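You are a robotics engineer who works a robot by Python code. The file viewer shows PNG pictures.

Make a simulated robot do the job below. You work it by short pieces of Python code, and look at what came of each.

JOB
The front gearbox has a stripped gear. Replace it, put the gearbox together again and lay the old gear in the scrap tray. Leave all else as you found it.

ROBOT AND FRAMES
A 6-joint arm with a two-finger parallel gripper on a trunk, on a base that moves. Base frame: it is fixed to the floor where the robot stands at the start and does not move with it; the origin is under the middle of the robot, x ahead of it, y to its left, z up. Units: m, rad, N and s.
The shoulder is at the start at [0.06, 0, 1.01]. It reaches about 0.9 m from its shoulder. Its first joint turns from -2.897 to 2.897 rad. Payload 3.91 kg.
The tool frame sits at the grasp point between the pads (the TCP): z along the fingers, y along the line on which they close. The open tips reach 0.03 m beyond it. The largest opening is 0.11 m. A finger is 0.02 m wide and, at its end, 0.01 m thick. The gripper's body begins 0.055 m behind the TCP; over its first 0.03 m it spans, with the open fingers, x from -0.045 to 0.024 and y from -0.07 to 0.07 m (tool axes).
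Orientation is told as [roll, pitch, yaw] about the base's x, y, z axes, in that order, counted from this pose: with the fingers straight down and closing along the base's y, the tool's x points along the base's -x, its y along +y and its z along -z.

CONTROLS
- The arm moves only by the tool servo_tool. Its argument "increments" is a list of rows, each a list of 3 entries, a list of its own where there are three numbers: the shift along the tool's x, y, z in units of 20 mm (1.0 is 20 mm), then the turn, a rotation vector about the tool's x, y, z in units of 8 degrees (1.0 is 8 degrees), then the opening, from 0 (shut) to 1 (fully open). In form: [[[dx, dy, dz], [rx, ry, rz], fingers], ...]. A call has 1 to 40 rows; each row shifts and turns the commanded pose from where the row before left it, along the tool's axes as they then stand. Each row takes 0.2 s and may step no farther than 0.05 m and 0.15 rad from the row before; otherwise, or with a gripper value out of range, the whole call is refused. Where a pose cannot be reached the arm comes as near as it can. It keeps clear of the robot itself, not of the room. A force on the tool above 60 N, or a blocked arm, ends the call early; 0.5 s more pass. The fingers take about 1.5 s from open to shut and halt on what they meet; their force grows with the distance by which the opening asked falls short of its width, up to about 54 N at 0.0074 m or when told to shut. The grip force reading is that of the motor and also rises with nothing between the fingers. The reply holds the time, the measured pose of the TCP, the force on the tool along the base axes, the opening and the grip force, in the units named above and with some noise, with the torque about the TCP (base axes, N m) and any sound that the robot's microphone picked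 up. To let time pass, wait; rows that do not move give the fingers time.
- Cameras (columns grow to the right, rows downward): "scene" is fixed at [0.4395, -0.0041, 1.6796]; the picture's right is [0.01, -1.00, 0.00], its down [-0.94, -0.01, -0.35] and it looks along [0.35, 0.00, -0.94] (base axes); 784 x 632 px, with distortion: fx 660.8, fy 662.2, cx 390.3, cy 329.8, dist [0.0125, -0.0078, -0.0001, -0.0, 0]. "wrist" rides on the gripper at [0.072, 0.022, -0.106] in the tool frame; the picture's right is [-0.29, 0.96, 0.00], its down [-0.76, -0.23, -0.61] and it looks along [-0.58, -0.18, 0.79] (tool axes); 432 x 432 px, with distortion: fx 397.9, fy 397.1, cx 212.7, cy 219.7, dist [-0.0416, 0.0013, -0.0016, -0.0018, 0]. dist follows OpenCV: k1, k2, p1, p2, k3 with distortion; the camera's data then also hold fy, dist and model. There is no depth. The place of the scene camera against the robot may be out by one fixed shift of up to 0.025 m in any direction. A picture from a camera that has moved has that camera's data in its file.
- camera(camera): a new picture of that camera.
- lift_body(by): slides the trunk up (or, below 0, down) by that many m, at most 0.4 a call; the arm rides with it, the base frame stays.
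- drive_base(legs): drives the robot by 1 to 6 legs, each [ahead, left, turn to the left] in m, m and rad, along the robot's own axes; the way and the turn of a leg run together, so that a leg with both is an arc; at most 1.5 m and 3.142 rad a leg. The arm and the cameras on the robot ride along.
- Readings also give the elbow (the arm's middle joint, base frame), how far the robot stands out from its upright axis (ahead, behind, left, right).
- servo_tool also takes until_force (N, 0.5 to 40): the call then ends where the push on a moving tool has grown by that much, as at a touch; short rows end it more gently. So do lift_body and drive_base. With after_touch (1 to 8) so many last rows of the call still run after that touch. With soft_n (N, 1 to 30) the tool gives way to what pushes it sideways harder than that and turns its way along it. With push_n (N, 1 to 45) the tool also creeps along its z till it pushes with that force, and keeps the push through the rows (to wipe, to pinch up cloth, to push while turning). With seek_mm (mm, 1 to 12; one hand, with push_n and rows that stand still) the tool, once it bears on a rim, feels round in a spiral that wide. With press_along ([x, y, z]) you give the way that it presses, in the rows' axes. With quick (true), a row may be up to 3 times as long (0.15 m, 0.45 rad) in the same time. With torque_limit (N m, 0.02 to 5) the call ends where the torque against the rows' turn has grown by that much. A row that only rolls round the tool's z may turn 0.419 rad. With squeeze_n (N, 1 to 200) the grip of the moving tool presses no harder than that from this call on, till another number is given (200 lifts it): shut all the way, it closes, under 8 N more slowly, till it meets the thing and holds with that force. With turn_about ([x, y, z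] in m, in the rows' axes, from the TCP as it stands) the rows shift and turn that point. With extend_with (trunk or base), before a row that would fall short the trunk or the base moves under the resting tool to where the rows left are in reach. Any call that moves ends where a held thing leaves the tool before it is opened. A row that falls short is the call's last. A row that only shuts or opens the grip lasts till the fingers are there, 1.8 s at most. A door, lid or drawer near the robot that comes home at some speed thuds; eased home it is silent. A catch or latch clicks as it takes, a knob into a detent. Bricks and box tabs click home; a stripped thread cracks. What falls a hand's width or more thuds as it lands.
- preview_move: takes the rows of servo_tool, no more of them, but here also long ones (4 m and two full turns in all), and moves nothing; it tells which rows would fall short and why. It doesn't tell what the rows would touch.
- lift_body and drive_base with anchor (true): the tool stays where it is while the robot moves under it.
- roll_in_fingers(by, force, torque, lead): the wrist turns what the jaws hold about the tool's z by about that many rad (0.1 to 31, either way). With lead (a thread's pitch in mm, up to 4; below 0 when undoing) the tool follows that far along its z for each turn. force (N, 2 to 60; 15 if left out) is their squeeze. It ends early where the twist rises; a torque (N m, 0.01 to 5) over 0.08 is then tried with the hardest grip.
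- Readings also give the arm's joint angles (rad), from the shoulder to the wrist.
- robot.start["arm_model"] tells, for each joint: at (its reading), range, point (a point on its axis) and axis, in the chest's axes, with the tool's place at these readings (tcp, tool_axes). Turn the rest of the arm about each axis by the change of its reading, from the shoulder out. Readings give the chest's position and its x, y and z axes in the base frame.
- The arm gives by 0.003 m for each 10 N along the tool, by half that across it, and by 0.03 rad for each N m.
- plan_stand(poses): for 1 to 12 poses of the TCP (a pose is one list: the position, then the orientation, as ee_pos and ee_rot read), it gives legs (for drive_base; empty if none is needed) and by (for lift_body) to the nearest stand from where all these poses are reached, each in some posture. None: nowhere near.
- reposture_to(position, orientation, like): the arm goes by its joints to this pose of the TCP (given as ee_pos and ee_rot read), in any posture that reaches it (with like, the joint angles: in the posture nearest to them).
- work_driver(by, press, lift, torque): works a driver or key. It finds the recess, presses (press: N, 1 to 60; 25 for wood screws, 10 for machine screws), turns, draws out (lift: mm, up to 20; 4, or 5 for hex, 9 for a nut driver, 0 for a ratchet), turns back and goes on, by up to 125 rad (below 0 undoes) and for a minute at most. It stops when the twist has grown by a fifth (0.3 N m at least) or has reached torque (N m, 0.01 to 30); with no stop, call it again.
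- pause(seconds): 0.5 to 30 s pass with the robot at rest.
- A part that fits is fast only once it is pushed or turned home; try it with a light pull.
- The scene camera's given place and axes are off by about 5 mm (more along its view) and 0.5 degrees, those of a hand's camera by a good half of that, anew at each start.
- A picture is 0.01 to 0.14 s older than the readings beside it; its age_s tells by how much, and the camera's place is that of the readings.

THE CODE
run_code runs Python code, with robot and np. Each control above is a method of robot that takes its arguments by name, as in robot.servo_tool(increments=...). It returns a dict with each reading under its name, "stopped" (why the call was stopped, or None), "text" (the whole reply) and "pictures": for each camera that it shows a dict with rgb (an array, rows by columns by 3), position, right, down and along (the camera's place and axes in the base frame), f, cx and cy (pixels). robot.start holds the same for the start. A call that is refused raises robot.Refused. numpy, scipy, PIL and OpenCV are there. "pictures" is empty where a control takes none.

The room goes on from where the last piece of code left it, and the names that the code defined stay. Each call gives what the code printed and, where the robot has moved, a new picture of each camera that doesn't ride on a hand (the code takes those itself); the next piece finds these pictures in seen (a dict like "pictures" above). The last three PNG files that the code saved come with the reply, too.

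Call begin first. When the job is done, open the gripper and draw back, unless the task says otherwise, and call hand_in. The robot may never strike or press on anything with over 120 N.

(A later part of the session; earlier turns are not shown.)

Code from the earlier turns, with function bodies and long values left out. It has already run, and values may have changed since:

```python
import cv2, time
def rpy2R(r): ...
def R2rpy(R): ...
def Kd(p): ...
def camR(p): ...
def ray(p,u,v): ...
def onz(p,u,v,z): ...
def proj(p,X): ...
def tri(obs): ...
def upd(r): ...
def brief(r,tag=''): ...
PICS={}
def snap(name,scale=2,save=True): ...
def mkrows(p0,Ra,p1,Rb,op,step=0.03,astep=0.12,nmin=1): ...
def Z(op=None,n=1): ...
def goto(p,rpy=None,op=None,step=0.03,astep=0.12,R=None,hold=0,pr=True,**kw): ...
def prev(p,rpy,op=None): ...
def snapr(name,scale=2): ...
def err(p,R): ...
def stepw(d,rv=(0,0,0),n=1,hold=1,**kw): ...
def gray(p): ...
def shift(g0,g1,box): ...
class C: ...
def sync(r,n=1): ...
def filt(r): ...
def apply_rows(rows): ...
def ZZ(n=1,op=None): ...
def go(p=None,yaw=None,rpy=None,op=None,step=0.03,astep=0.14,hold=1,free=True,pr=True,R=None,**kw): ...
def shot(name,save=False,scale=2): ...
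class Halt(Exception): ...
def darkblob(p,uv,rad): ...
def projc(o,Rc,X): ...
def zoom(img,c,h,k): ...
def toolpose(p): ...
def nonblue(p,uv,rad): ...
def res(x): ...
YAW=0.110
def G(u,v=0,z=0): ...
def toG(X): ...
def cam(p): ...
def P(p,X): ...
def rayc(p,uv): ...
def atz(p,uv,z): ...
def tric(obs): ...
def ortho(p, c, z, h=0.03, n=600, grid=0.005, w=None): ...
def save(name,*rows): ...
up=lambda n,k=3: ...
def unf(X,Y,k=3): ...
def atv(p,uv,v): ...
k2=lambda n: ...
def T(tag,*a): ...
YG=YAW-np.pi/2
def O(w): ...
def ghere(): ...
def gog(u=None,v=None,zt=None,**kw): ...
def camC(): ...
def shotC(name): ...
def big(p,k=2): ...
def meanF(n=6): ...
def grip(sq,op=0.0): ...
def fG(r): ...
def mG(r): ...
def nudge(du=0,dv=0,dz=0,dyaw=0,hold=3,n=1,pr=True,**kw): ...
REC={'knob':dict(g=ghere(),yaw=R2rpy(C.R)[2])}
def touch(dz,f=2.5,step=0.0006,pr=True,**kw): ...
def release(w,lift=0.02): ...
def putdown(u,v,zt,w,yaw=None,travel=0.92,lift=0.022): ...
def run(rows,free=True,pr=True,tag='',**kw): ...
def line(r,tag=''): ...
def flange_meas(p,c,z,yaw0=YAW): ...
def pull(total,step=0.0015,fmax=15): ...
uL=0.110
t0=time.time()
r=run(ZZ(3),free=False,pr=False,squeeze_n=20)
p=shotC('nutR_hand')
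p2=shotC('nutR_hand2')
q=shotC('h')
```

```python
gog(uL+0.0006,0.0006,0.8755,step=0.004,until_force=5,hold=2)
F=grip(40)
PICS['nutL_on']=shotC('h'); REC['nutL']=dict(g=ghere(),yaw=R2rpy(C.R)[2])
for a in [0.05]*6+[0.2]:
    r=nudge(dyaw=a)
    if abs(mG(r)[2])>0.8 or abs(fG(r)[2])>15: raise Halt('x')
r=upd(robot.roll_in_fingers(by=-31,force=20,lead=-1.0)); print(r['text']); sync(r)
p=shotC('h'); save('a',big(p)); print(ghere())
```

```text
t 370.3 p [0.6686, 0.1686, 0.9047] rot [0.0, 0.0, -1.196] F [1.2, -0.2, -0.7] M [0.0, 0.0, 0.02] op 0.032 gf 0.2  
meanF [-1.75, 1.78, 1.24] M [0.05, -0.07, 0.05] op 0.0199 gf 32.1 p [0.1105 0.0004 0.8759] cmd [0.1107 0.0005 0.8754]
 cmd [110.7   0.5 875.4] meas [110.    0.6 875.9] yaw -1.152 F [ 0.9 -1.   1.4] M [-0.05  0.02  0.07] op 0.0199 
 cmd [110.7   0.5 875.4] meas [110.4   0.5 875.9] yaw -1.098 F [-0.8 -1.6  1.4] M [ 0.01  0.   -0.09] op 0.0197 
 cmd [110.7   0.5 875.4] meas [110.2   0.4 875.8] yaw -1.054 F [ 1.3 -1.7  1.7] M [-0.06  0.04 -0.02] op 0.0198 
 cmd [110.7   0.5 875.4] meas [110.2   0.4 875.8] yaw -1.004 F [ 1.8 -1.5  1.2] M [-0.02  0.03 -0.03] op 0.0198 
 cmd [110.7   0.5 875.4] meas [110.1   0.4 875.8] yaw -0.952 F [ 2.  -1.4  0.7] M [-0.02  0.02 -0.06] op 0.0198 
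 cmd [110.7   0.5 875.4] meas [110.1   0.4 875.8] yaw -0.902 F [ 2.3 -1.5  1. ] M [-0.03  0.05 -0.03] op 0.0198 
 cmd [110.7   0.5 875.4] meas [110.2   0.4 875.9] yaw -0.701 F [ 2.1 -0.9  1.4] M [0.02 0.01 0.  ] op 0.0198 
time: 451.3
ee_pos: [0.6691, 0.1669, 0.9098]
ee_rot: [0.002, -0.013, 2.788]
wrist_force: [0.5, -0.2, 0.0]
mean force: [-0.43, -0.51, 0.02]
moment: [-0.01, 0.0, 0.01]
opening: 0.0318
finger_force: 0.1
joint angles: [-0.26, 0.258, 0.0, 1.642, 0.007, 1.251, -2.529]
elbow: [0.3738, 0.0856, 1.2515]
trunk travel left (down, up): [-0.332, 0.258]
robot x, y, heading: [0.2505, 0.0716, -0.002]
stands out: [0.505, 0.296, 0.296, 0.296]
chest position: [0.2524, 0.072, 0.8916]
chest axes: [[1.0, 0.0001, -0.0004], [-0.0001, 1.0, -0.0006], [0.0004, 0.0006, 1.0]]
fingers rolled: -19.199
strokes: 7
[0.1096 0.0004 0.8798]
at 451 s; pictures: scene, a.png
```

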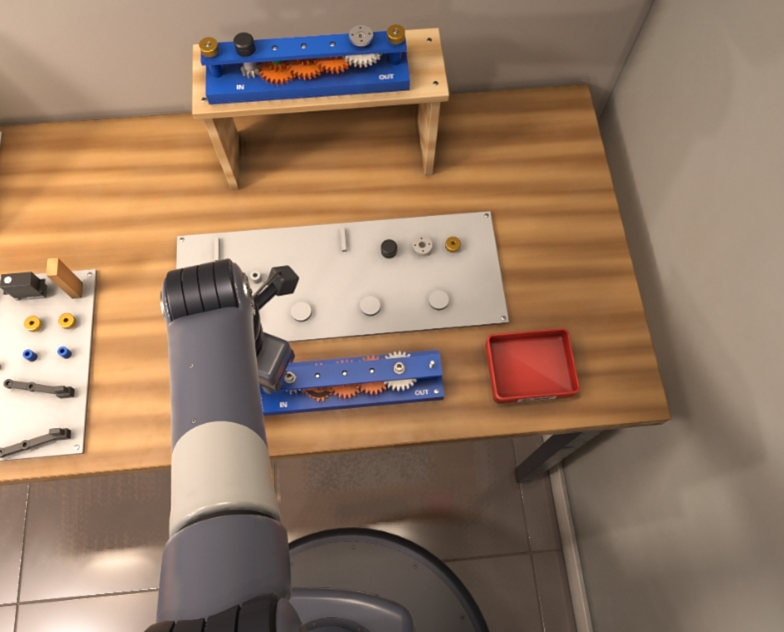

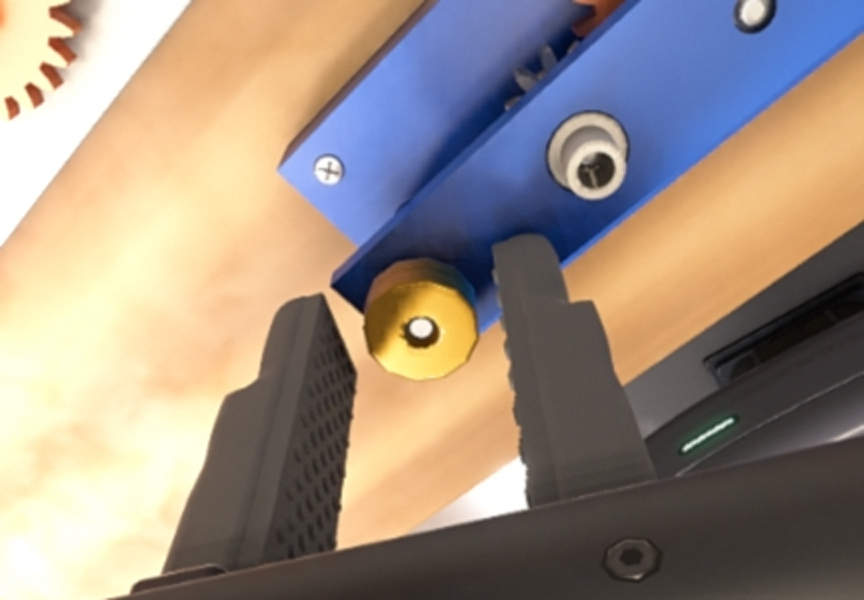

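```python
C.op=r['opening']/0.11
gog(uL+0.0003,0.0004,0.879,yaw=-1.0,hold=2)
r=upd(robot.roll_in_fingers(by=-20,force=20,lead=-1.0)); print(r['text']); sync(r)
p=shotC('h'); save('a',big(p)); print(ghere())
```

```text
t 457.4 p [0.6686, 0.1666, 0.9095] rot [-0.001, -0.002, -0.999] F [-0.2, 0.1, 0.0] M [0.0, -0.03, 0.01] op 0.0318 gf 0.0  
time: 480.0
ee_pos: [0.6685, 0.1675, 0.9139]
ee_rot: [-0.004, -0.002, 2.844]
wrist_force: [0.3, -0.2, 0.0]
moment: [0.01, 0.0, 0.01]
opening: 0.0198
finger_force: 15.6
joint angles: [-0.262, 0.246, 0.0, 1.642, 0.005, 1.253, -2.585]
elbow: [0.3669, 0.0868, 1.2528]
trunk travel left (down, up): [-0.332, 0.258]
robot x, y, heading: [0.2505, 0.0716, -0.002]
stands out: [0.506, 0.296, 0.296, 0.296]
chest position: [0.2524, 0.072, 0.8916]
chest axes: [[1.0, 0.0001, -0.0004], [-0.0001, 1.0, -0.0006], [0.0004, 0.0006, 1.0]]
fingers rolled: -6.981
strokes: 3
stopped: it has come off its thread and is still held
[ 0.1103 -0.0001  0.8839]
at 480 s; pictures: scene, a.png
```

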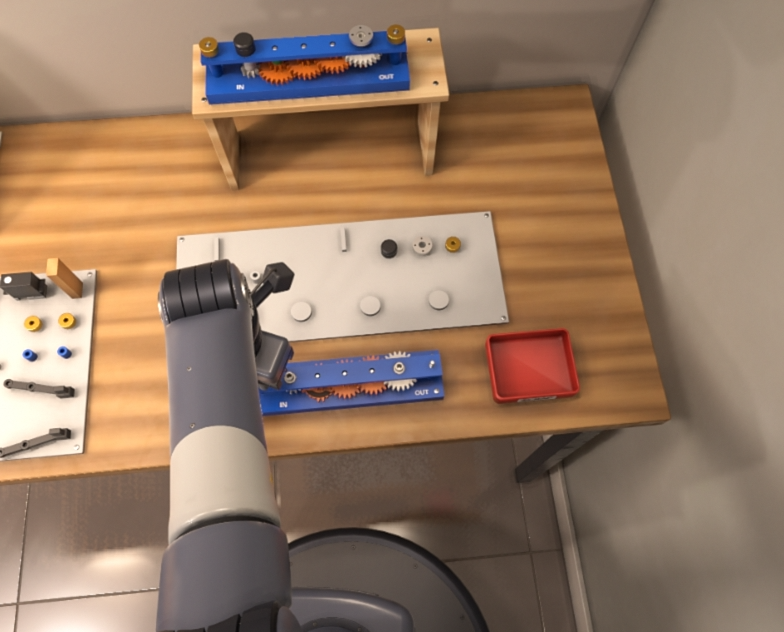

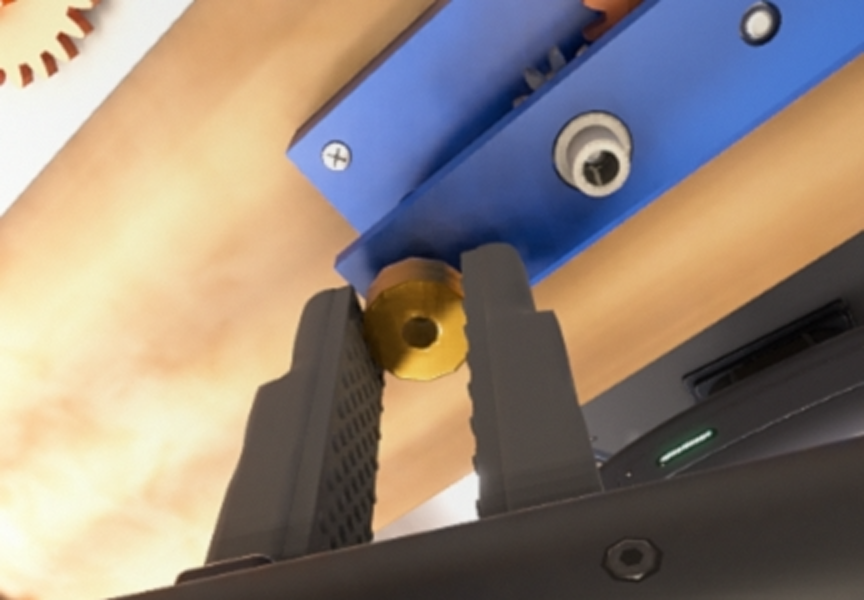

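```python
C.op=0.0
r=run(ZZ(3),free=False,pr=False,squeeze_n=20); line(r)
pull(0.009,0.003)
gog(zt=0.92,step=0.006,hold=2,pr=False)
gog(yaw=YG+np.radians(15),hold=2,pr=False); p2=shotC('nutL_hand2')
REC['nutL']['park']=putdown(-0.205,0.185,0.828,0.032); REC['nutL']['pyaw']=R2rpy(C.R)[2]
q=shotC('nutL_park')
gog(zt=0.92,pr=False); gog(0,0,0.92,yaw=YG,op=O(0.04),pr=False); gog(zt=0.88,hold=2)
p=shotC('bridge_on')
save('a',[big(q),ortho(q,G(-0.205,0.185),0.8365,0.02,600)],[big(p),ortho(p,G(0),0.8717,0.02,600)])
```

```text
cmd [110.3  -0.1 883.9] meas [110.2  -0.1 883.9] yaw 2.844 F [-0.1 -0.2 -0.3] M [ 0.02 -0.03  0.01] op 0.0198 
 cmd [110.3  -0.1 886.9] meas [110.1   0.1 887.5] yaw 2.844 F [-0.1 -0.1 -0. ] M [-0.01  0.03 -0.03] op 0.0198 
 cmd [110.3  -0.1 889.9] meas [110.7   0.4 891. ] yaw 2.844 F [-0.3  0.1 -0.2] M [ 0.01 -0.01 -0.01] op 0.0198 
 cmd [110.3  -0.1 892.9] meas [111.2  -2.  893.2] yaw 2.844 F [-0.1 -0.1 -0.2] M [-0.03  0.01  0.01] op 0.0198 
touch cmd [-204.7  185.7  827.9] meas [-203.3  185.6  827.9] yaw -1.194 F [-0.6 -1.1 -0.1] M [-0.05 -0.02  0.02] op 0.0198 stopped in row 9: the force on the tool changed by as much as was aske
 cmd [-204.7  185.7  827.9] meas [-203.9  186.3  829.6] yaw -1.195 F [ 0.1  0.3 -0.1] M [ 0.   -0.01  0.02] op 0.0198 
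open cmd [-204.7  185.7  827.9] meas [-204.   186.2  829.7] yaw -1.195 F [-0.2 -0.1  0.2] M [ 0.01 -0.01 -0.03] op 0.0319 
up cmd [-204.7  185.6  850.2] meas [-204.6  185.5  850.9] yaw -1.195 F [-0.1 -0.5  0.3] M [0.01 0.02 0.01] op 0.0319 
 t 510.1 p [0.6812, 0.0581, 0.9111] rot [0.002, 0.003, -1.464] F [-0.3, 0.1, 0.3] M [0.0, 0.01, -0.01] op 0.0399 gf 0.0
at 510 s; pictures: scene, a.png
```

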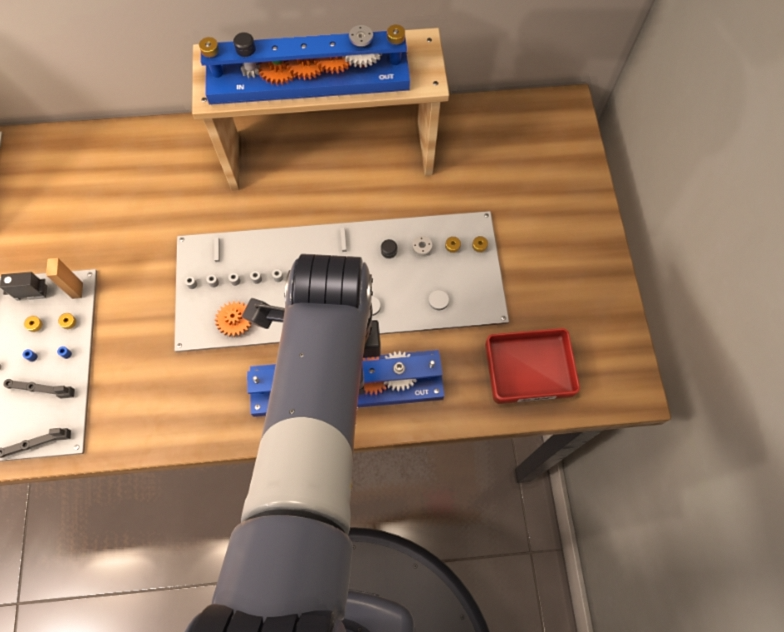

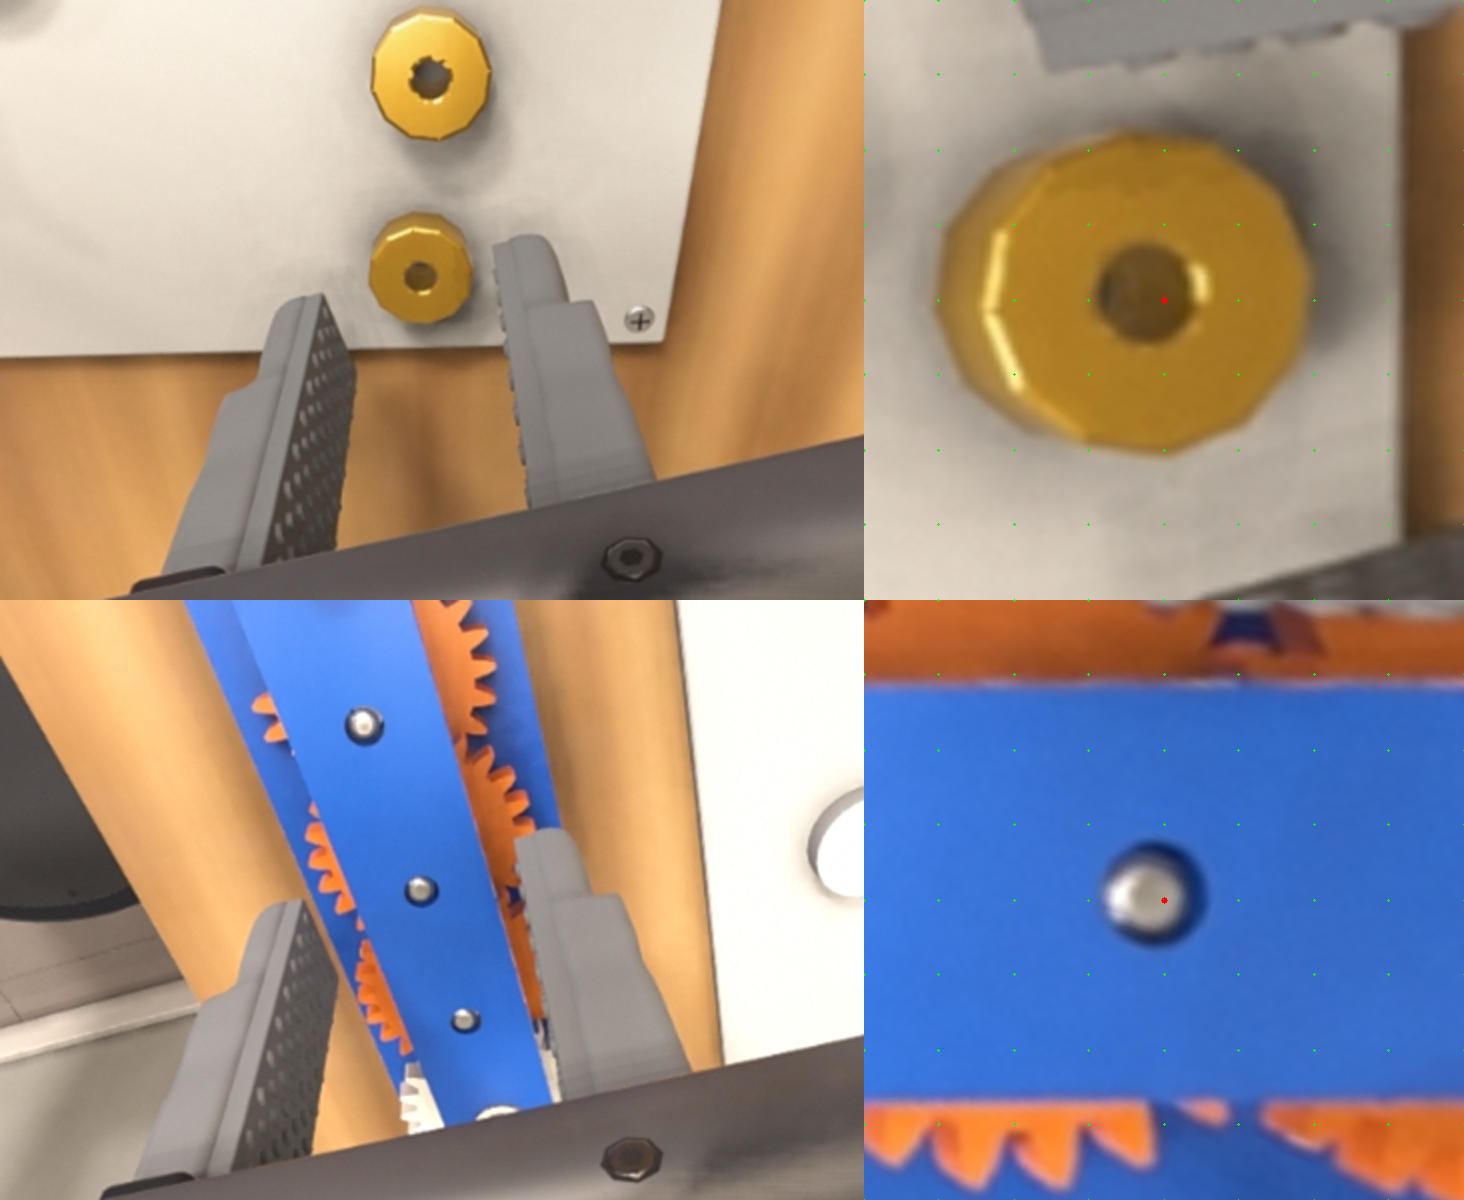

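```python
gog(0.0004,0.0003,0.863,step=0.003,until_force=4,hold=2)
F=grip(35)
PICS['bridge_grip']=shotC('h'); REC['bridge']=dict(g=ghere(),yaw=R2rpy(C.R)[2])
pull(0.012,0.0015,10)
p=shotC('h'); save('a',[big(PICS['bridge_grip']),big(p)])
```

```text
t 512.0 p [0.6813, 0.0587, 0.8939] rot [0.002, 0.003, -1.464] F [-0.4, -0.3, 0.0] M [0.02, -0.04, -0.01] op 0.0399 gf 0.0  
meanF [-0.2, 0.11, 0.04] M [0.02, -0.01, 0.03] op 0.0273 gf 30.8 p [0.0008 0.0009 0.8635] cmd [0.0004 0.0003 0.8631]
 cmd [  0.4   0.3 864.6] meas [  0.6   0.5 865.5] yaw -1.464 F [ 0.1 -0.1 -0. ] M [-0.    0.01  0.  ] op 0.0273 
 cmd [  0.4   0.3 866.1] meas [ -0.5   1.1 864.4] yaw -1.464 F [-0.4 -0.1  0.1] M [ 0.01 -0.01 -0.03] op 0.0273 
 cmd [  0.4   0.3 867.6] meas [  1.    0.3 867.9] yaw -1.464 F [ 0.   0.6 -0.3] M [0.03 0.   0.02] op 0.0273 
 cmd [  0.4   0.3 869.1] meas [  0.7   1.  869.6] yaw -1.464 F [-0.1  0.1 -0.7] M [ 0.01  0.01 -0.01] op 0.0273 
 cmd [  0.4   0.3 870.6] meas [ -0.6   0.4 871. ] yaw -1.464 F [-0.2 -0.1 -0.1] M [0.01 0.03 0.  ] op 0.0273 
 cmd [  0.4   0.3 872.1] meas [ -0.2   1.1 872. ] yaw -1.464 F [ 0.4 -0.2 -0.5] M [0.   0.05 0.  ] op 0.0273 
 cmd [  0.4   0.3 873.6] meas [  1.5   1.8 873.8] yaw -1.464 F [ 0.5  0.2 -0.6] M [ 0.01 -0.03  0.02] op 0.0273 
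 cmd [  0.4   0.3 875.1] meas [  0.3   1.8 875.9] yaw -1.464 F [ 0.8 -0.2 -0.9] M [-0.02  0.05  0.01] op 0.0273
at 522 s; pictures: scene, a.png
```

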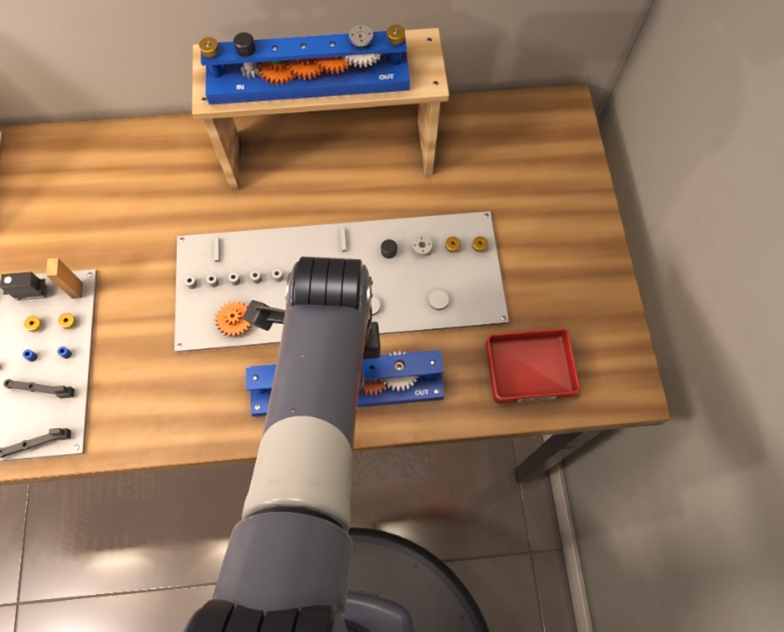

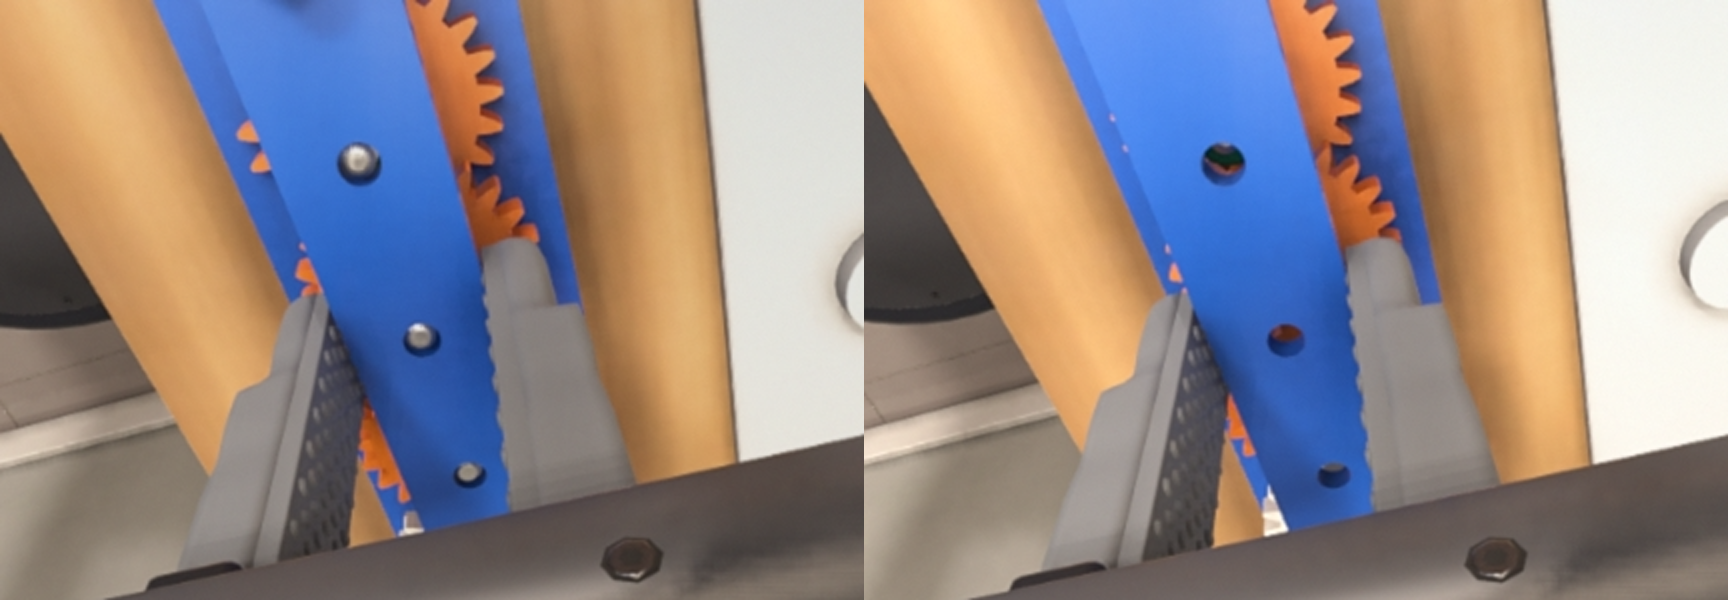

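```python
pull(0.012,0.002,10); PICS['bridge_887']=shotC('h'); print(ghere())
gog(zt=0.905,step=0.006,hold=2); PICS['bridge_905']=shotC('h')
gog(0.08,0.185,0.905,step=0.02,pr=False)
r=gog(0.08,0.213,0.895,step=0.005,until_force=4)
if r['stopped']: raise Halt('bump')
r=gog(zt=0.845,step=0.005,until_force=4,hold=2)
p=shotC('h'); save('a',[big(PICS['bridge_905']),big(p)])
```

```text
cmd [  0.4   0.3 877.1] meas [  0.8   1.5 876.2] yaw -1.464 F [-0.1 -0.  -0.2] M [ 0.01  0.01 -0.03] op 0.0273 
 cmd [  0.4   0.3 879.1] meas [  1.8   1.6 878.7] yaw -1.464 F [-0.1 -0.  -0.3] M [ 0.03 -0.01 -0.01] op 0.0273 
 cmd [  0.4   0.3 881.1] meas [  0.5   1.4 880. ] yaw -1.464 F [ 0.4 -0.1 -0.5] M [0.02 0.   0.  ] op 0.0273 
 cmd [  0.4   0.3 883.1] meas [  0.2   1.  884.1] yaw -1.464 F [-0.2 -0.5 -0.2] M [-0.01  0.01 -0.03] op 0.0273 
 cmd [  0.4   0.3 885.1] meas [  0.1   1.4 885.3] yaw -1.464 F [ 0.1 -0.2 -0.9] M [ 0.01 -0.01 -0.01] op 0.0273 
 cmd [  0.4   0.3 887.1] meas [  1.2   0.3 886.7] yaw -1.464 F [-0.1  0.  -0.2] M [-0.01 -0.01  0.  ] op 0.0273 
[0.0004 0.0003 0.8871]
 t 528.4 p [0.6801, 0.0585, 0.9348] rot [0.0, 0.001, -1.464] F [0.2, 0.3, -0.3] M [0.01, -0.04, -0.03] op 0.0273 gf 30.9  
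 t 533.3 p [0.8828, 0.1613, 0.9249] rot [-0.002, 0.001, -1.463] F [0.3, 0.8, -0.9] M [0.01, -0.01, 0.03] op 0.0273 gf 30.8  
 t 535.9 p [0.8841, 0.1625, 0.8743] rot [-0.002, 0.001, -1.463] F [0.0, -0.5, 0.7] M [0.01, 0.0, 0.0] op 0.0273 gf 31.4
at 536 s; pictures: scene, a.png
```

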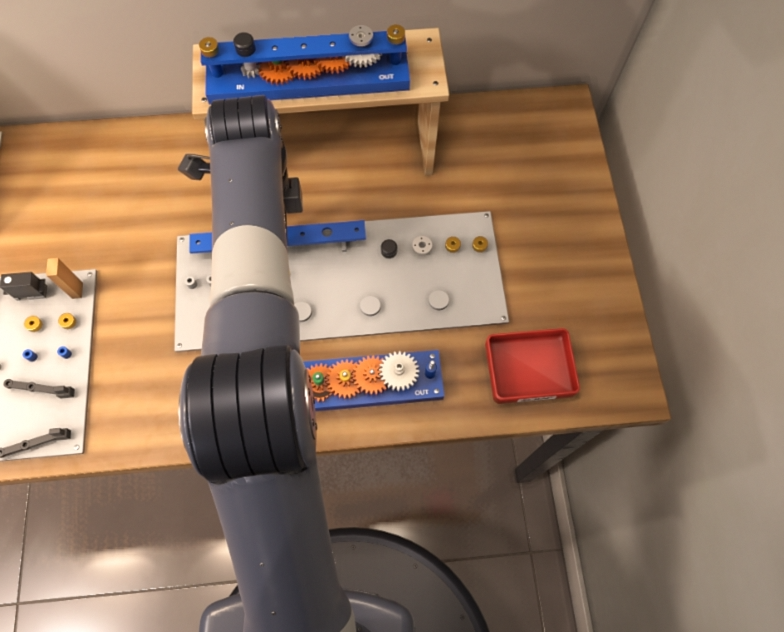

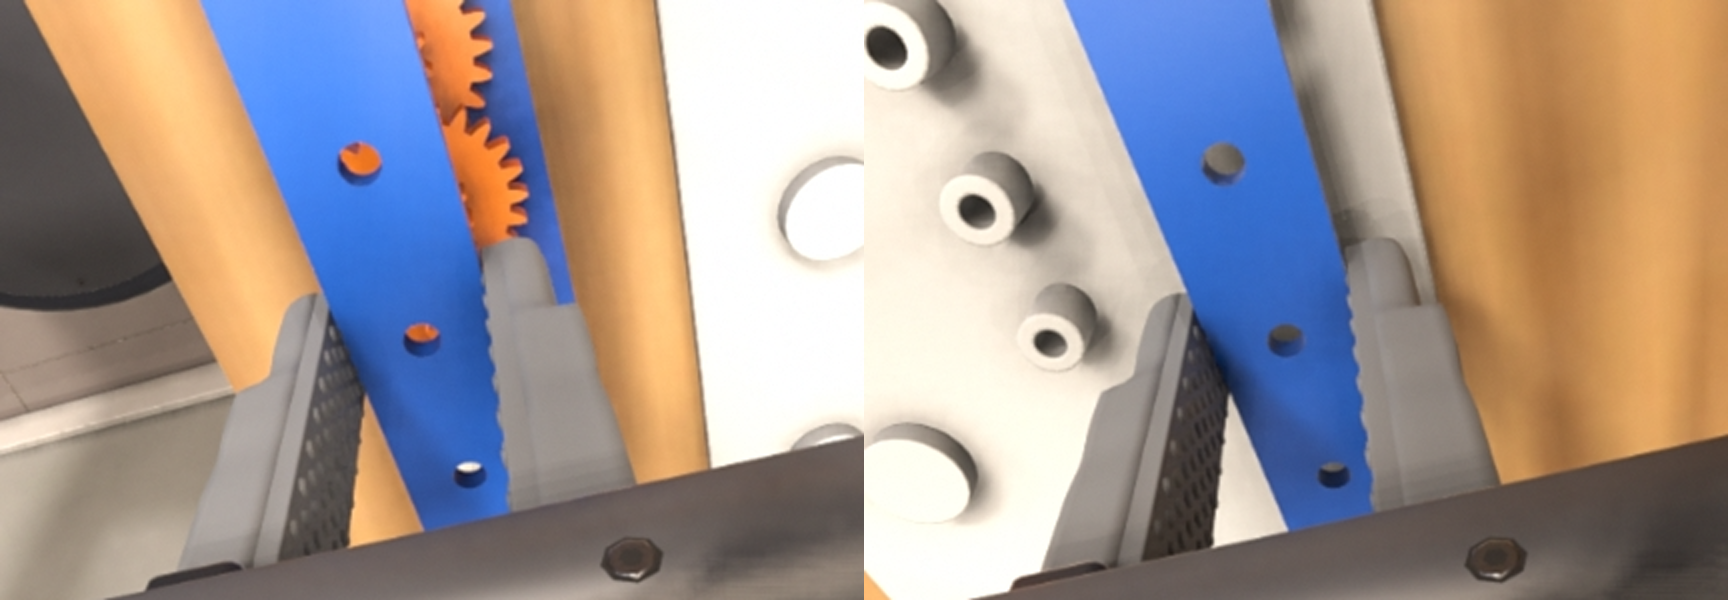

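```python
gog(zt=0.833,step=0.003,hold=2,pr=False)
r=touch(-0.009)
if not r['stopped']: raise Halt('no touch')
nudge(); REC['bridge']['park']=ghere(); PICS['bridge_down']=shotC('h')
release(0.038,0.02); q=shotC('bridge_park')
gog(zt=0.89,pr=False); gog(0.06,0.15,0.92,pr=False)
gog(0.0,0.0,0.92,op=1.0,hold=2); shotC('o1')
gog(-0.07,0.0,0.92,hold=2); shotC('o2')
gog(0.03,0.02,0.92,yaw=YAW,hold=2); shotC('o3')
gog(-0.05,0.02,0.92,yaw=YAW,hold=2); shotC('o4')
gog(0.05,0.0,0.92,yaw=YAW+np.pi/2,hold=2); shotC('o5')
gog(-0.02,0.0,0.92,hold=2); shotC('o6')
save('a',[big(PICS['o1']),big(PICS['o2'])],[big(PICS['o3']),big(PICS['o4'])]);save('b',[big(PICS['o5']),big(PICS['o6'])],[big(q)])
```

```text
touch cmd [ 80.2 213.  829.6] meas [ 80.  212.8 829.6] yaw -1.463 F [ 0.2 -0.7  0. ] M [-0.03 -0.01 -0.01] op 0.0273 stopped in row 9: the force on the tool changed by as much as was aske
 cmd [ 80.2 213.  829.6] meas [ 80.  212.8 829.6] yaw -1.463 F [-0.1 -0.2 -0.3] M [-0.02 -0.02  0.04] op 0.0273 
open cmd [ 80.2 213.  829.6] meas [ 81.  214.2 828.7] yaw -1.463 F [ 0.2  0.3 -0.1] M [-0.01 -0.05  0.02] op 0.0383 
up cmd [ 80.3 213.  849.4] meas [ 80.6 213.2 848.7] yaw -1.463 F [0.4 0.1 0. ] M [0.02 0.01 0.02] op 0.0383 
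 t 547.4 p [0.6801, 0.0563, 0.9485] rot [-0.002, 0.001, -1.461] F [-0.5, -0.3, 0.2] M [0.0, 0.0, -0.01] op 0.1101 gf 0.1  
 t 548.5 p [0.689, -0.0127, 0.9498] rot [-0.001, 0.003, -1.461] F [-0.3, -0.3, -0.5] M [-0.02, 0.01, 0.0] op 0.1101 gf 0.0  
 t 551.4 p [0.6975, 0.0894, 0.9489] rot [-0.003, -0.001, 0.114] F [-0.1, 0.1, 0.0] M [0.03, 0.0, 0.0] op 0.1101 gf 0.0  
 t 552.7 p [0.7063, 0.011, 0.9507] rot [-0.001, 0.0, 0.112] F [0.6, -0.3, -0.1] M [-0.03, 0.02, -0.01] op 0.1101 gf 0.0  
 t 555.5 p [0.6763, 0.1088, 0.9488] rot [0.002, 0.003, 1.687] F [-0.2, 0.1, 0.0] M [0.04, 0.0, 0.0] op 0.1101 gf 0.0  
 t 556.6 p [0.6828, 0.0387, 0.9508] rot [0.002, 0.001, 1.685] F [-0.4, -1.1, 0.1] M [-0.01, 0.03, 0.01] op 0.1101 gf 0.1
at 557 s; pictures: scene, a.png, b.png
```

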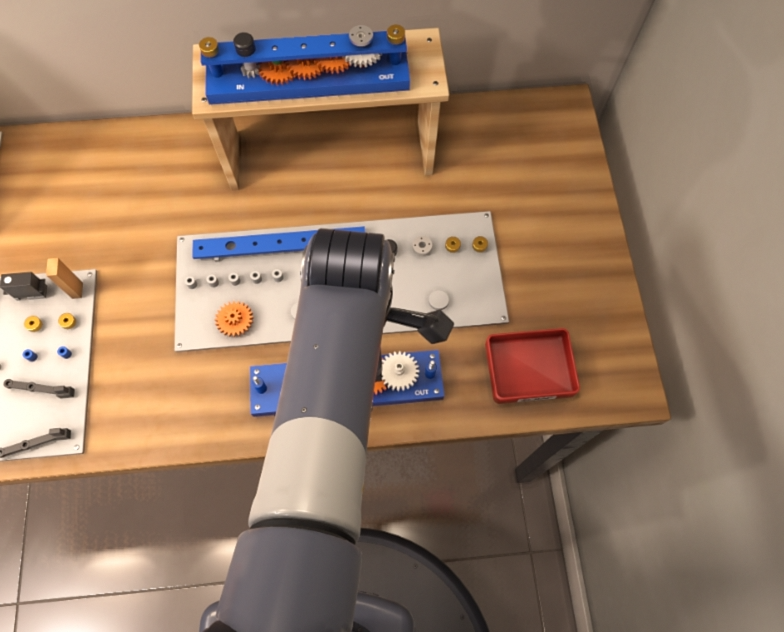

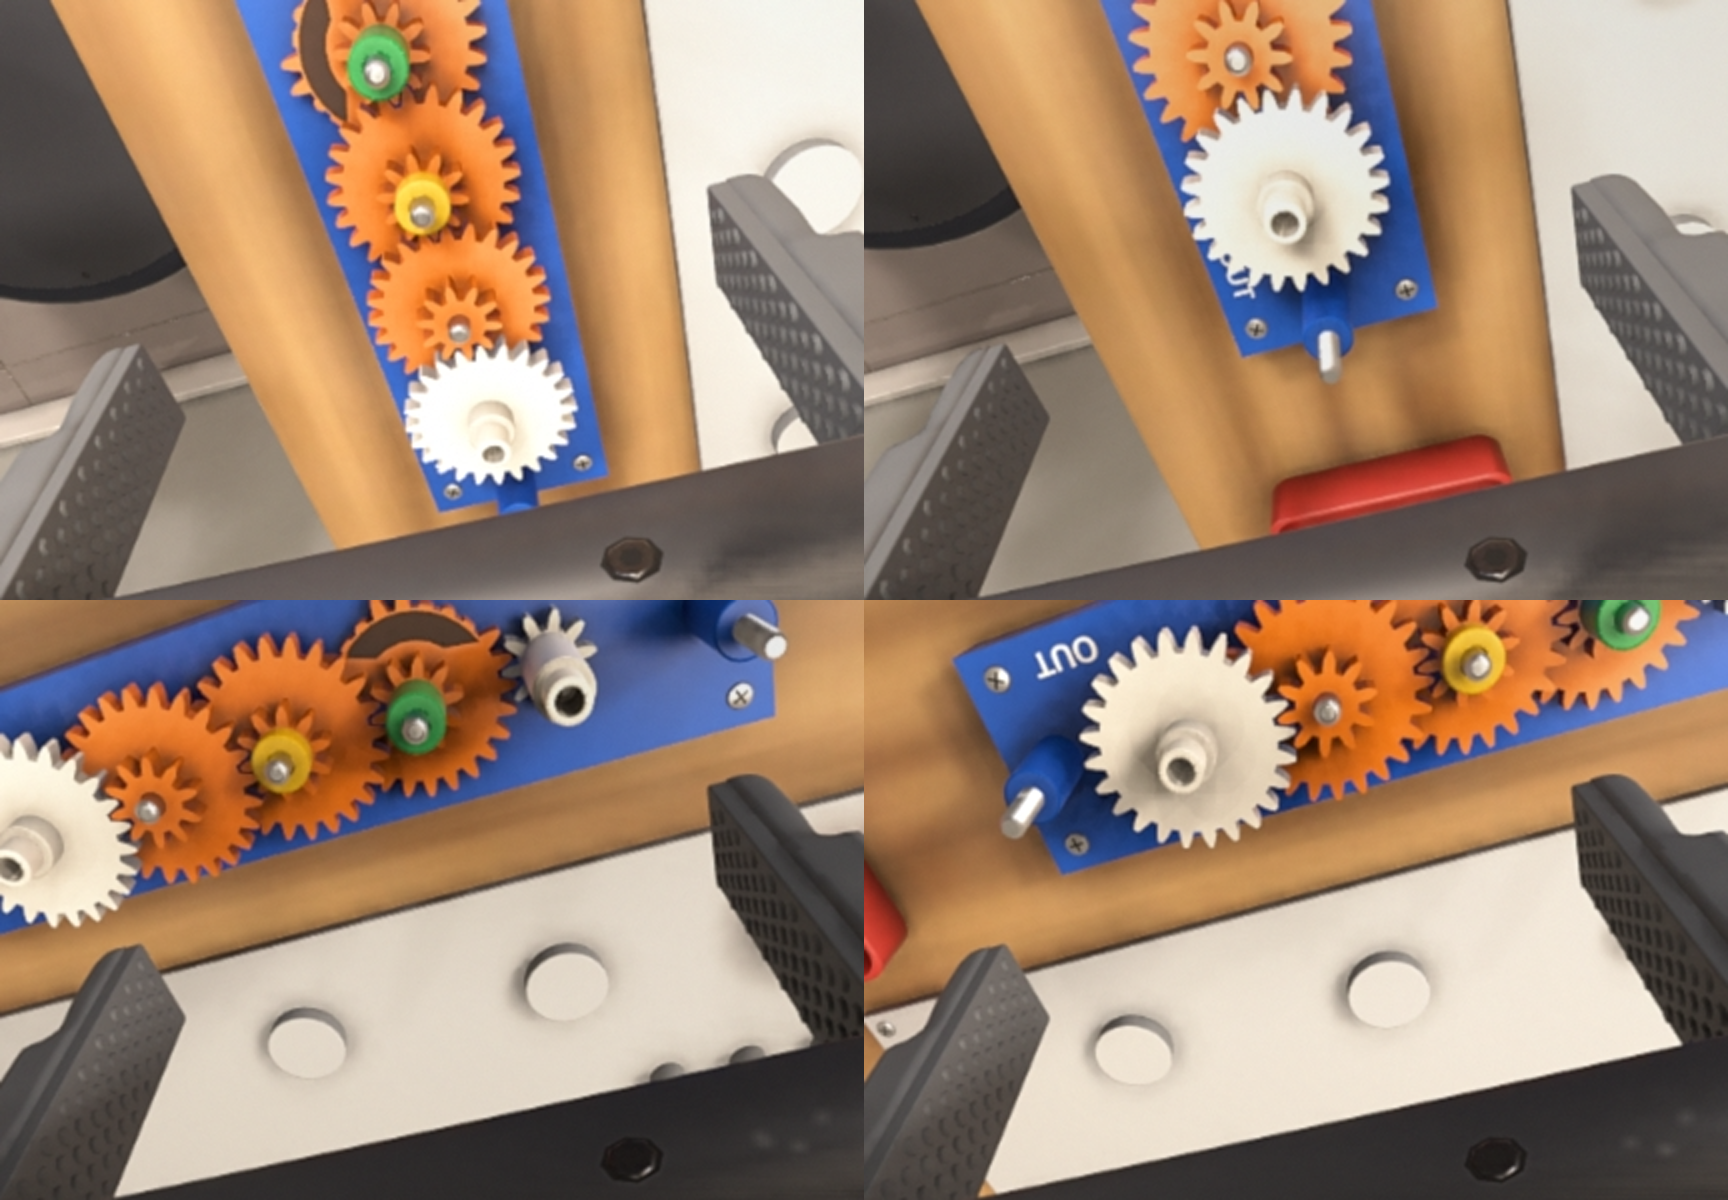

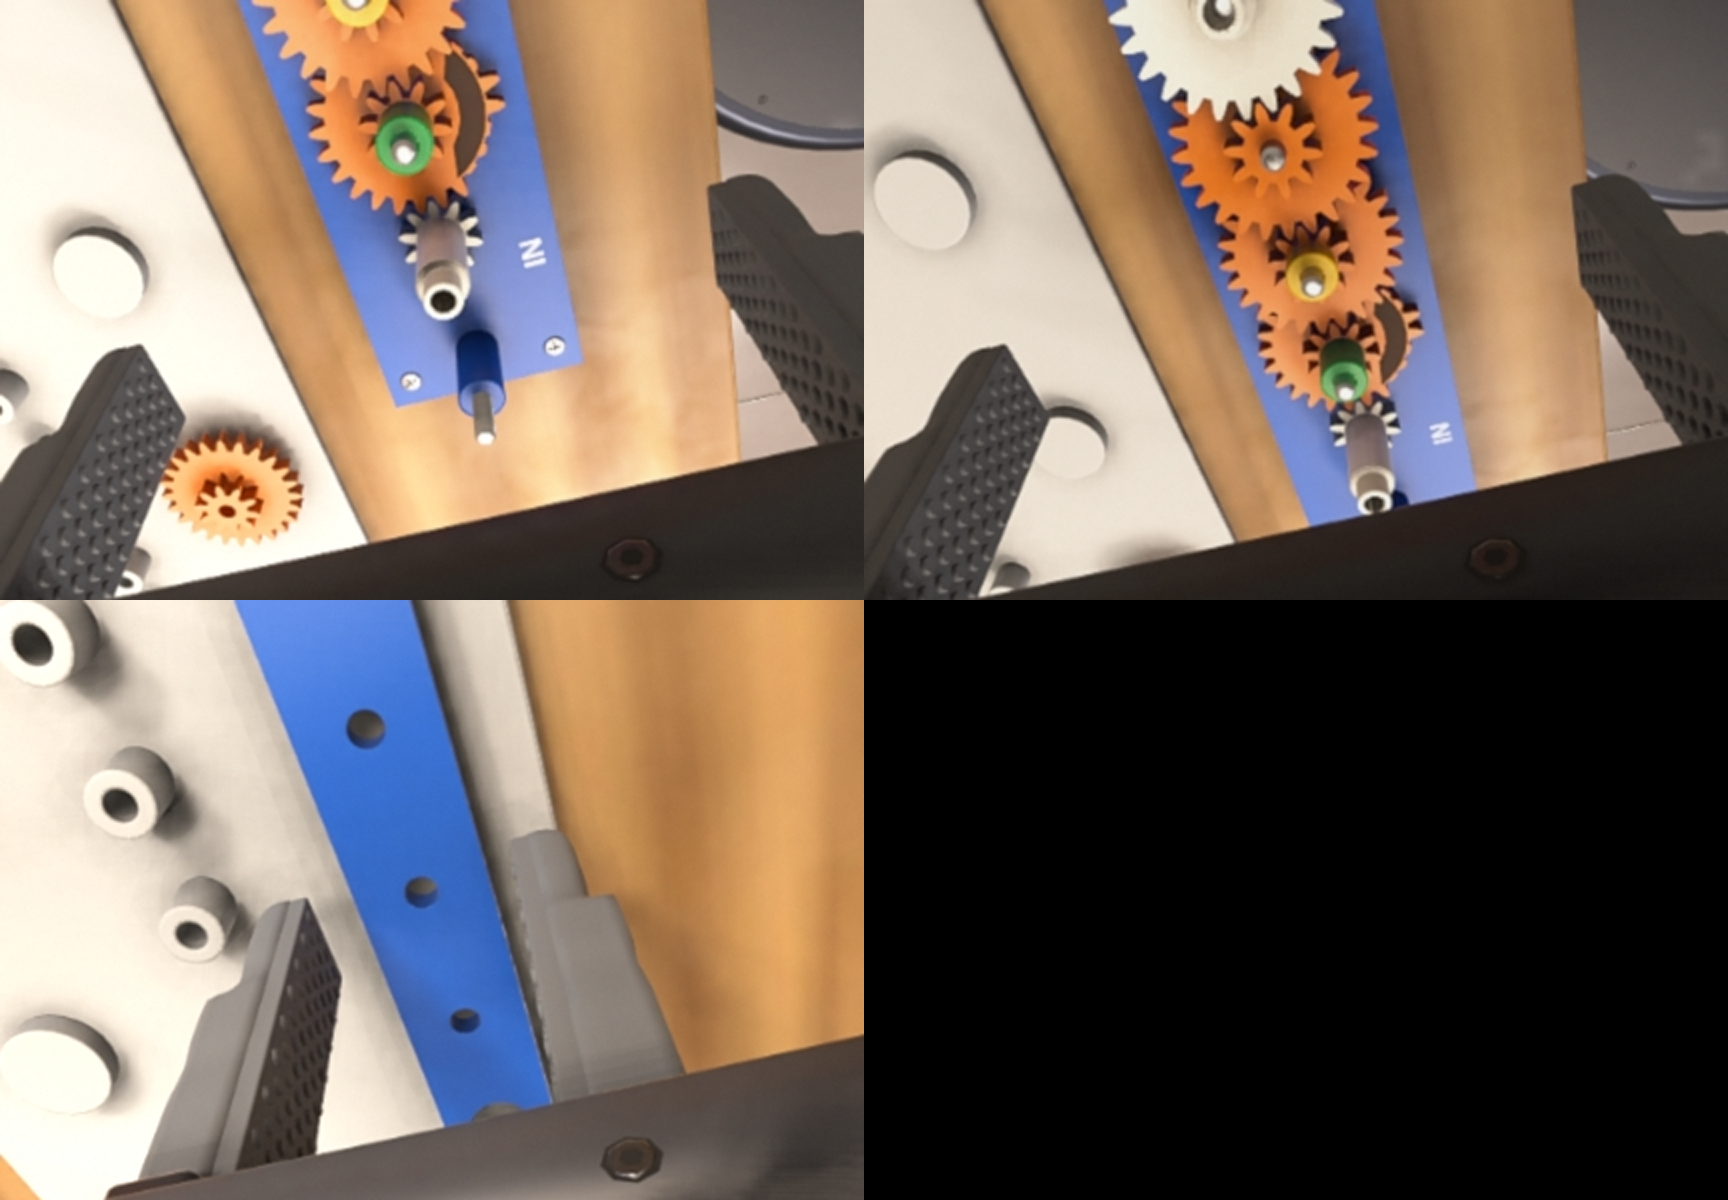

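```python
PIT=0.0342
uS={'in':2*PIT,'g1':PIT,'g2':0.0,'g3':-PIT,'out':-2*PIT}
save('a',[ortho(PICS['o2'],G(uS['out']),0.865,0.03,600),ortho(PICS['o4'],G(uS['out']),0.865,0.03,600),ortho(PICS['o6'],G(uS['g3']),0.858,0.03,600)],
 [ortho(PICS['o1'],G(0),0.851,0.03,600),ortho(PICS['o5'],G(PIT),0.844,0.03,600),ortho(PICS['o3'],G(PIT*1.5),0.844,0.03,600)])
```

```text
at 557 s; pictures: a.png
```

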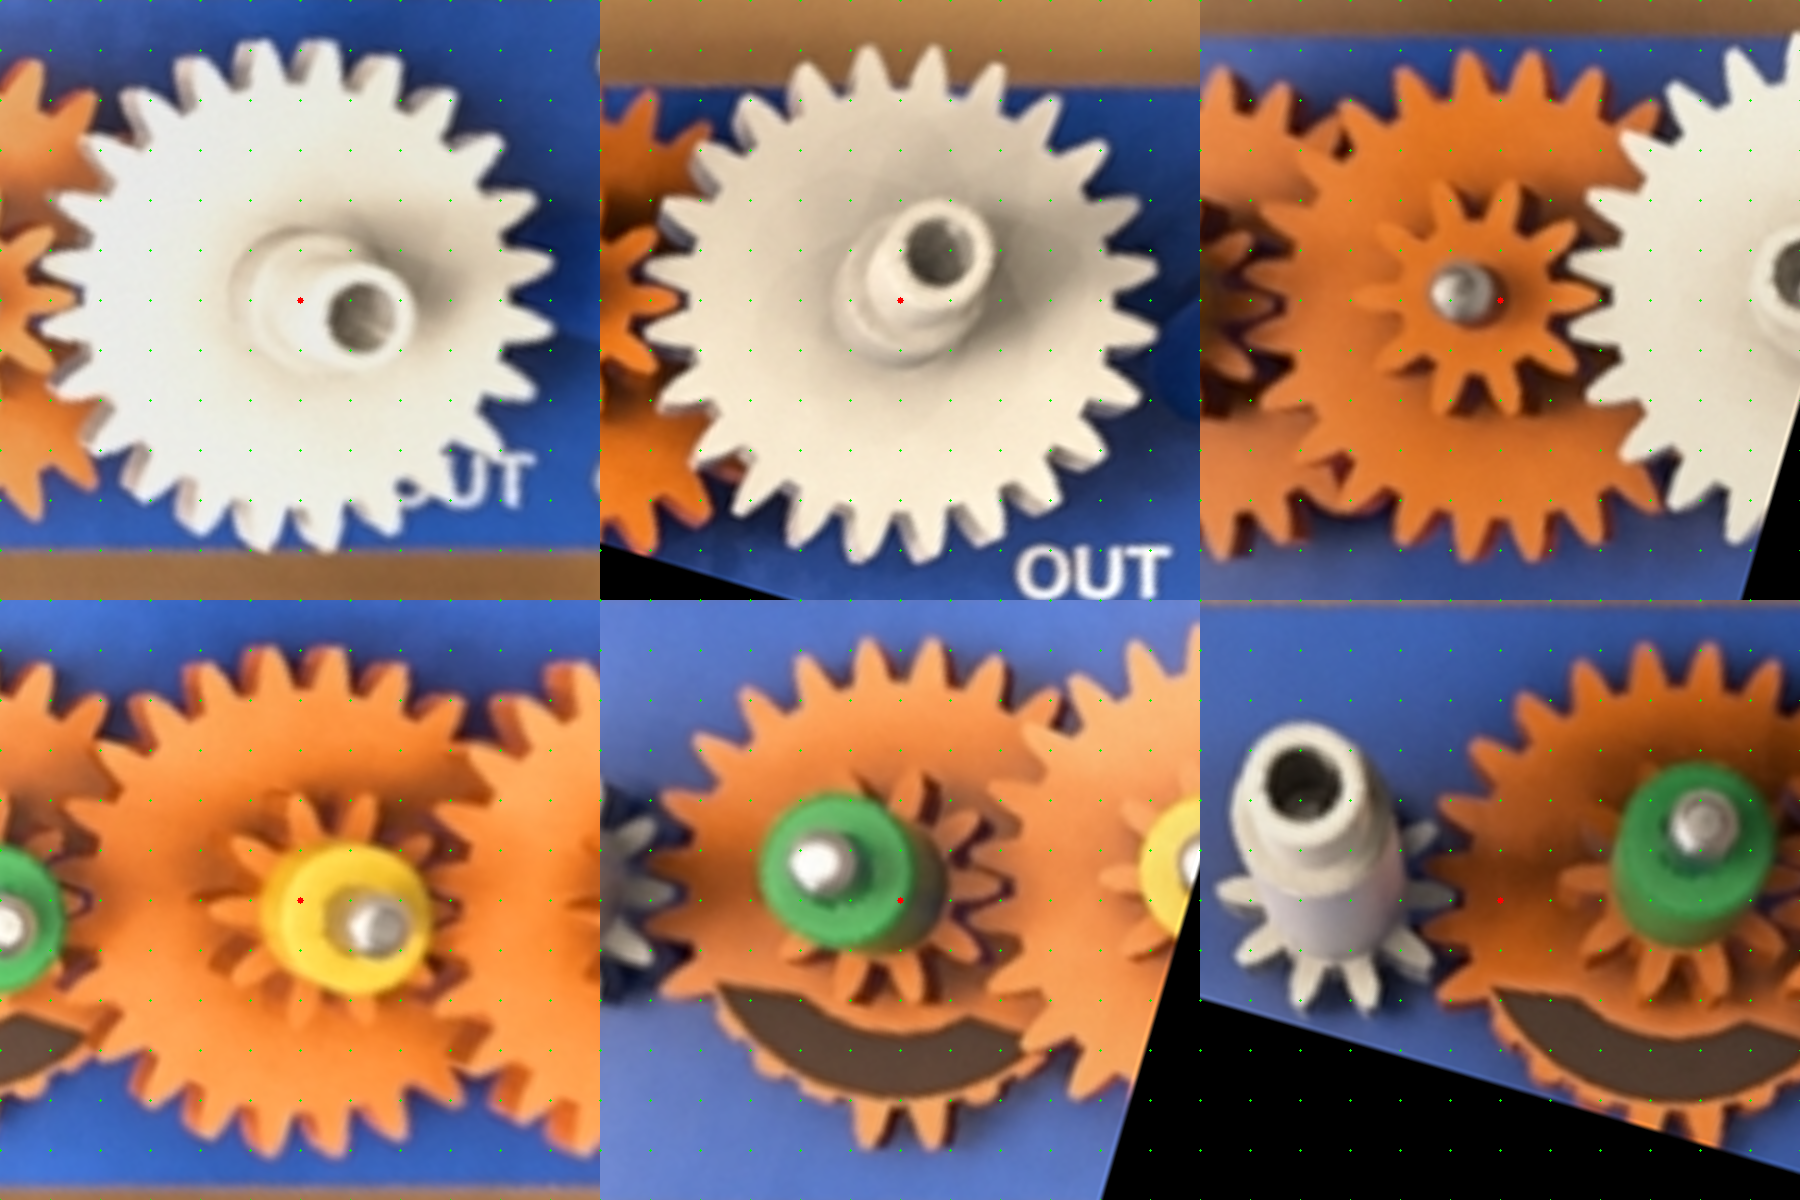

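```python
def take(name,u,v,zt,w,sq,lift,yaw=YG,top=0.89,fmax=8):
    gog(zt=max(0.91,ghere()[2]),pr=False,hold=0)
    gog(u,v,0.91,yaw=yaw,op=O(w),pr=False)
    gog(zt=top,pr=False,hold=2)
    r=gog(zt=zt,step=0.003,until_force=3,hold=2,pr=False); line(r,'down')
    if r['stopped']: raise Halt('touched on the way down')
    PICS[name+'_pre']=shotC('h')
    F=grip(sq)
    PICS[name+'_grip']=shotC('h'); REC[name]=dict(g=ghere(),yaw=R2rpy(C.R)[2])
    pull(lift,0.002,fmax)
    PICS[name+'_clear']=shotC('h'); REC[name]['clear']=ghere()
take('white',uS['out']+0.0002,0.0002,0.856,0.064,15,0.016)
save('a',[big(PICS['white_pre']),big(PICS['white_grip'])],[big(PICS['white_clear'])])
```

```text
down cmd [-68.2   0.2 855.9] meas [-68.9   1.1 854.7] yaw -1.456 F [-0.3 -0.1  0.1] M [ 0.01 -0.01  0.01] op 0.0641 
meanF [-1.39, -0.21, 0.1] M [-0.02, 0.04, -0.04] op 0.0506 gf 13.9 p [-0.0685  0.0008  0.8545] cmd [-0.0682  0.0002  0.8559]
 cmd [-68.2   0.2 857.9] meas [-69.    0.  858.3] yaw -1.456 F [ 0.1 -0.1  0.3] M [0.02 0.   0.02] op 0.0506 
 cmd [-68.2   0.2 859.9] meas [-68.7   0.4 861. ] yaw -1.456 F [ 0.4 -0.7 -0.5] M [ 0.04  0.02 -0.03] op 0.0506 
 cmd [-68.2   0.2 861.9] meas [-69.2   1.5 861.8] yaw -1.456 F [ 0.4 -1.1 -0.7] M [ 0.04  0.03 -0.03] op 0.0506 
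 cmd [-68.2   0.2 863.9] meas [-67.7   0.4 865. ] yaw -1.456 F [ 0.2  0.1 -0.2] M [-0.01 -0.04 -0.01] op 0.0506 
 cmd [-68.2   0.2 865.9] meas [-67.8   0.6 867.1] yaw -1.456 F [ 0.4 -0.6 -0.3] M [-0.02 -0.    0.  ] op 0.0506 
 cmd [-68.2   0.2 867.9] meas [-68.4   0.9 867.8] yaw -1.456 F [ 0.2 -1.3 -0.3] M [ 0.04 -0.02  0.01] op 0.0506 
 cmd [-68.2   0.2 869.9] meas [-67.9   0.1 870.6] yaw -1.456 F [ 0.5  0.2 -0.4] M [ 0.01 -0.02  0.01] op 0.0506 
 cmd [-68.2   0.2 871.9] meas [-67.1   1.9 872. ] yaw -1.456 F [-0.  -0.1 -0.3] M [-0.04  0.03  0.02] op 0.0506
at 577 s; pictures: scene, a.png
```

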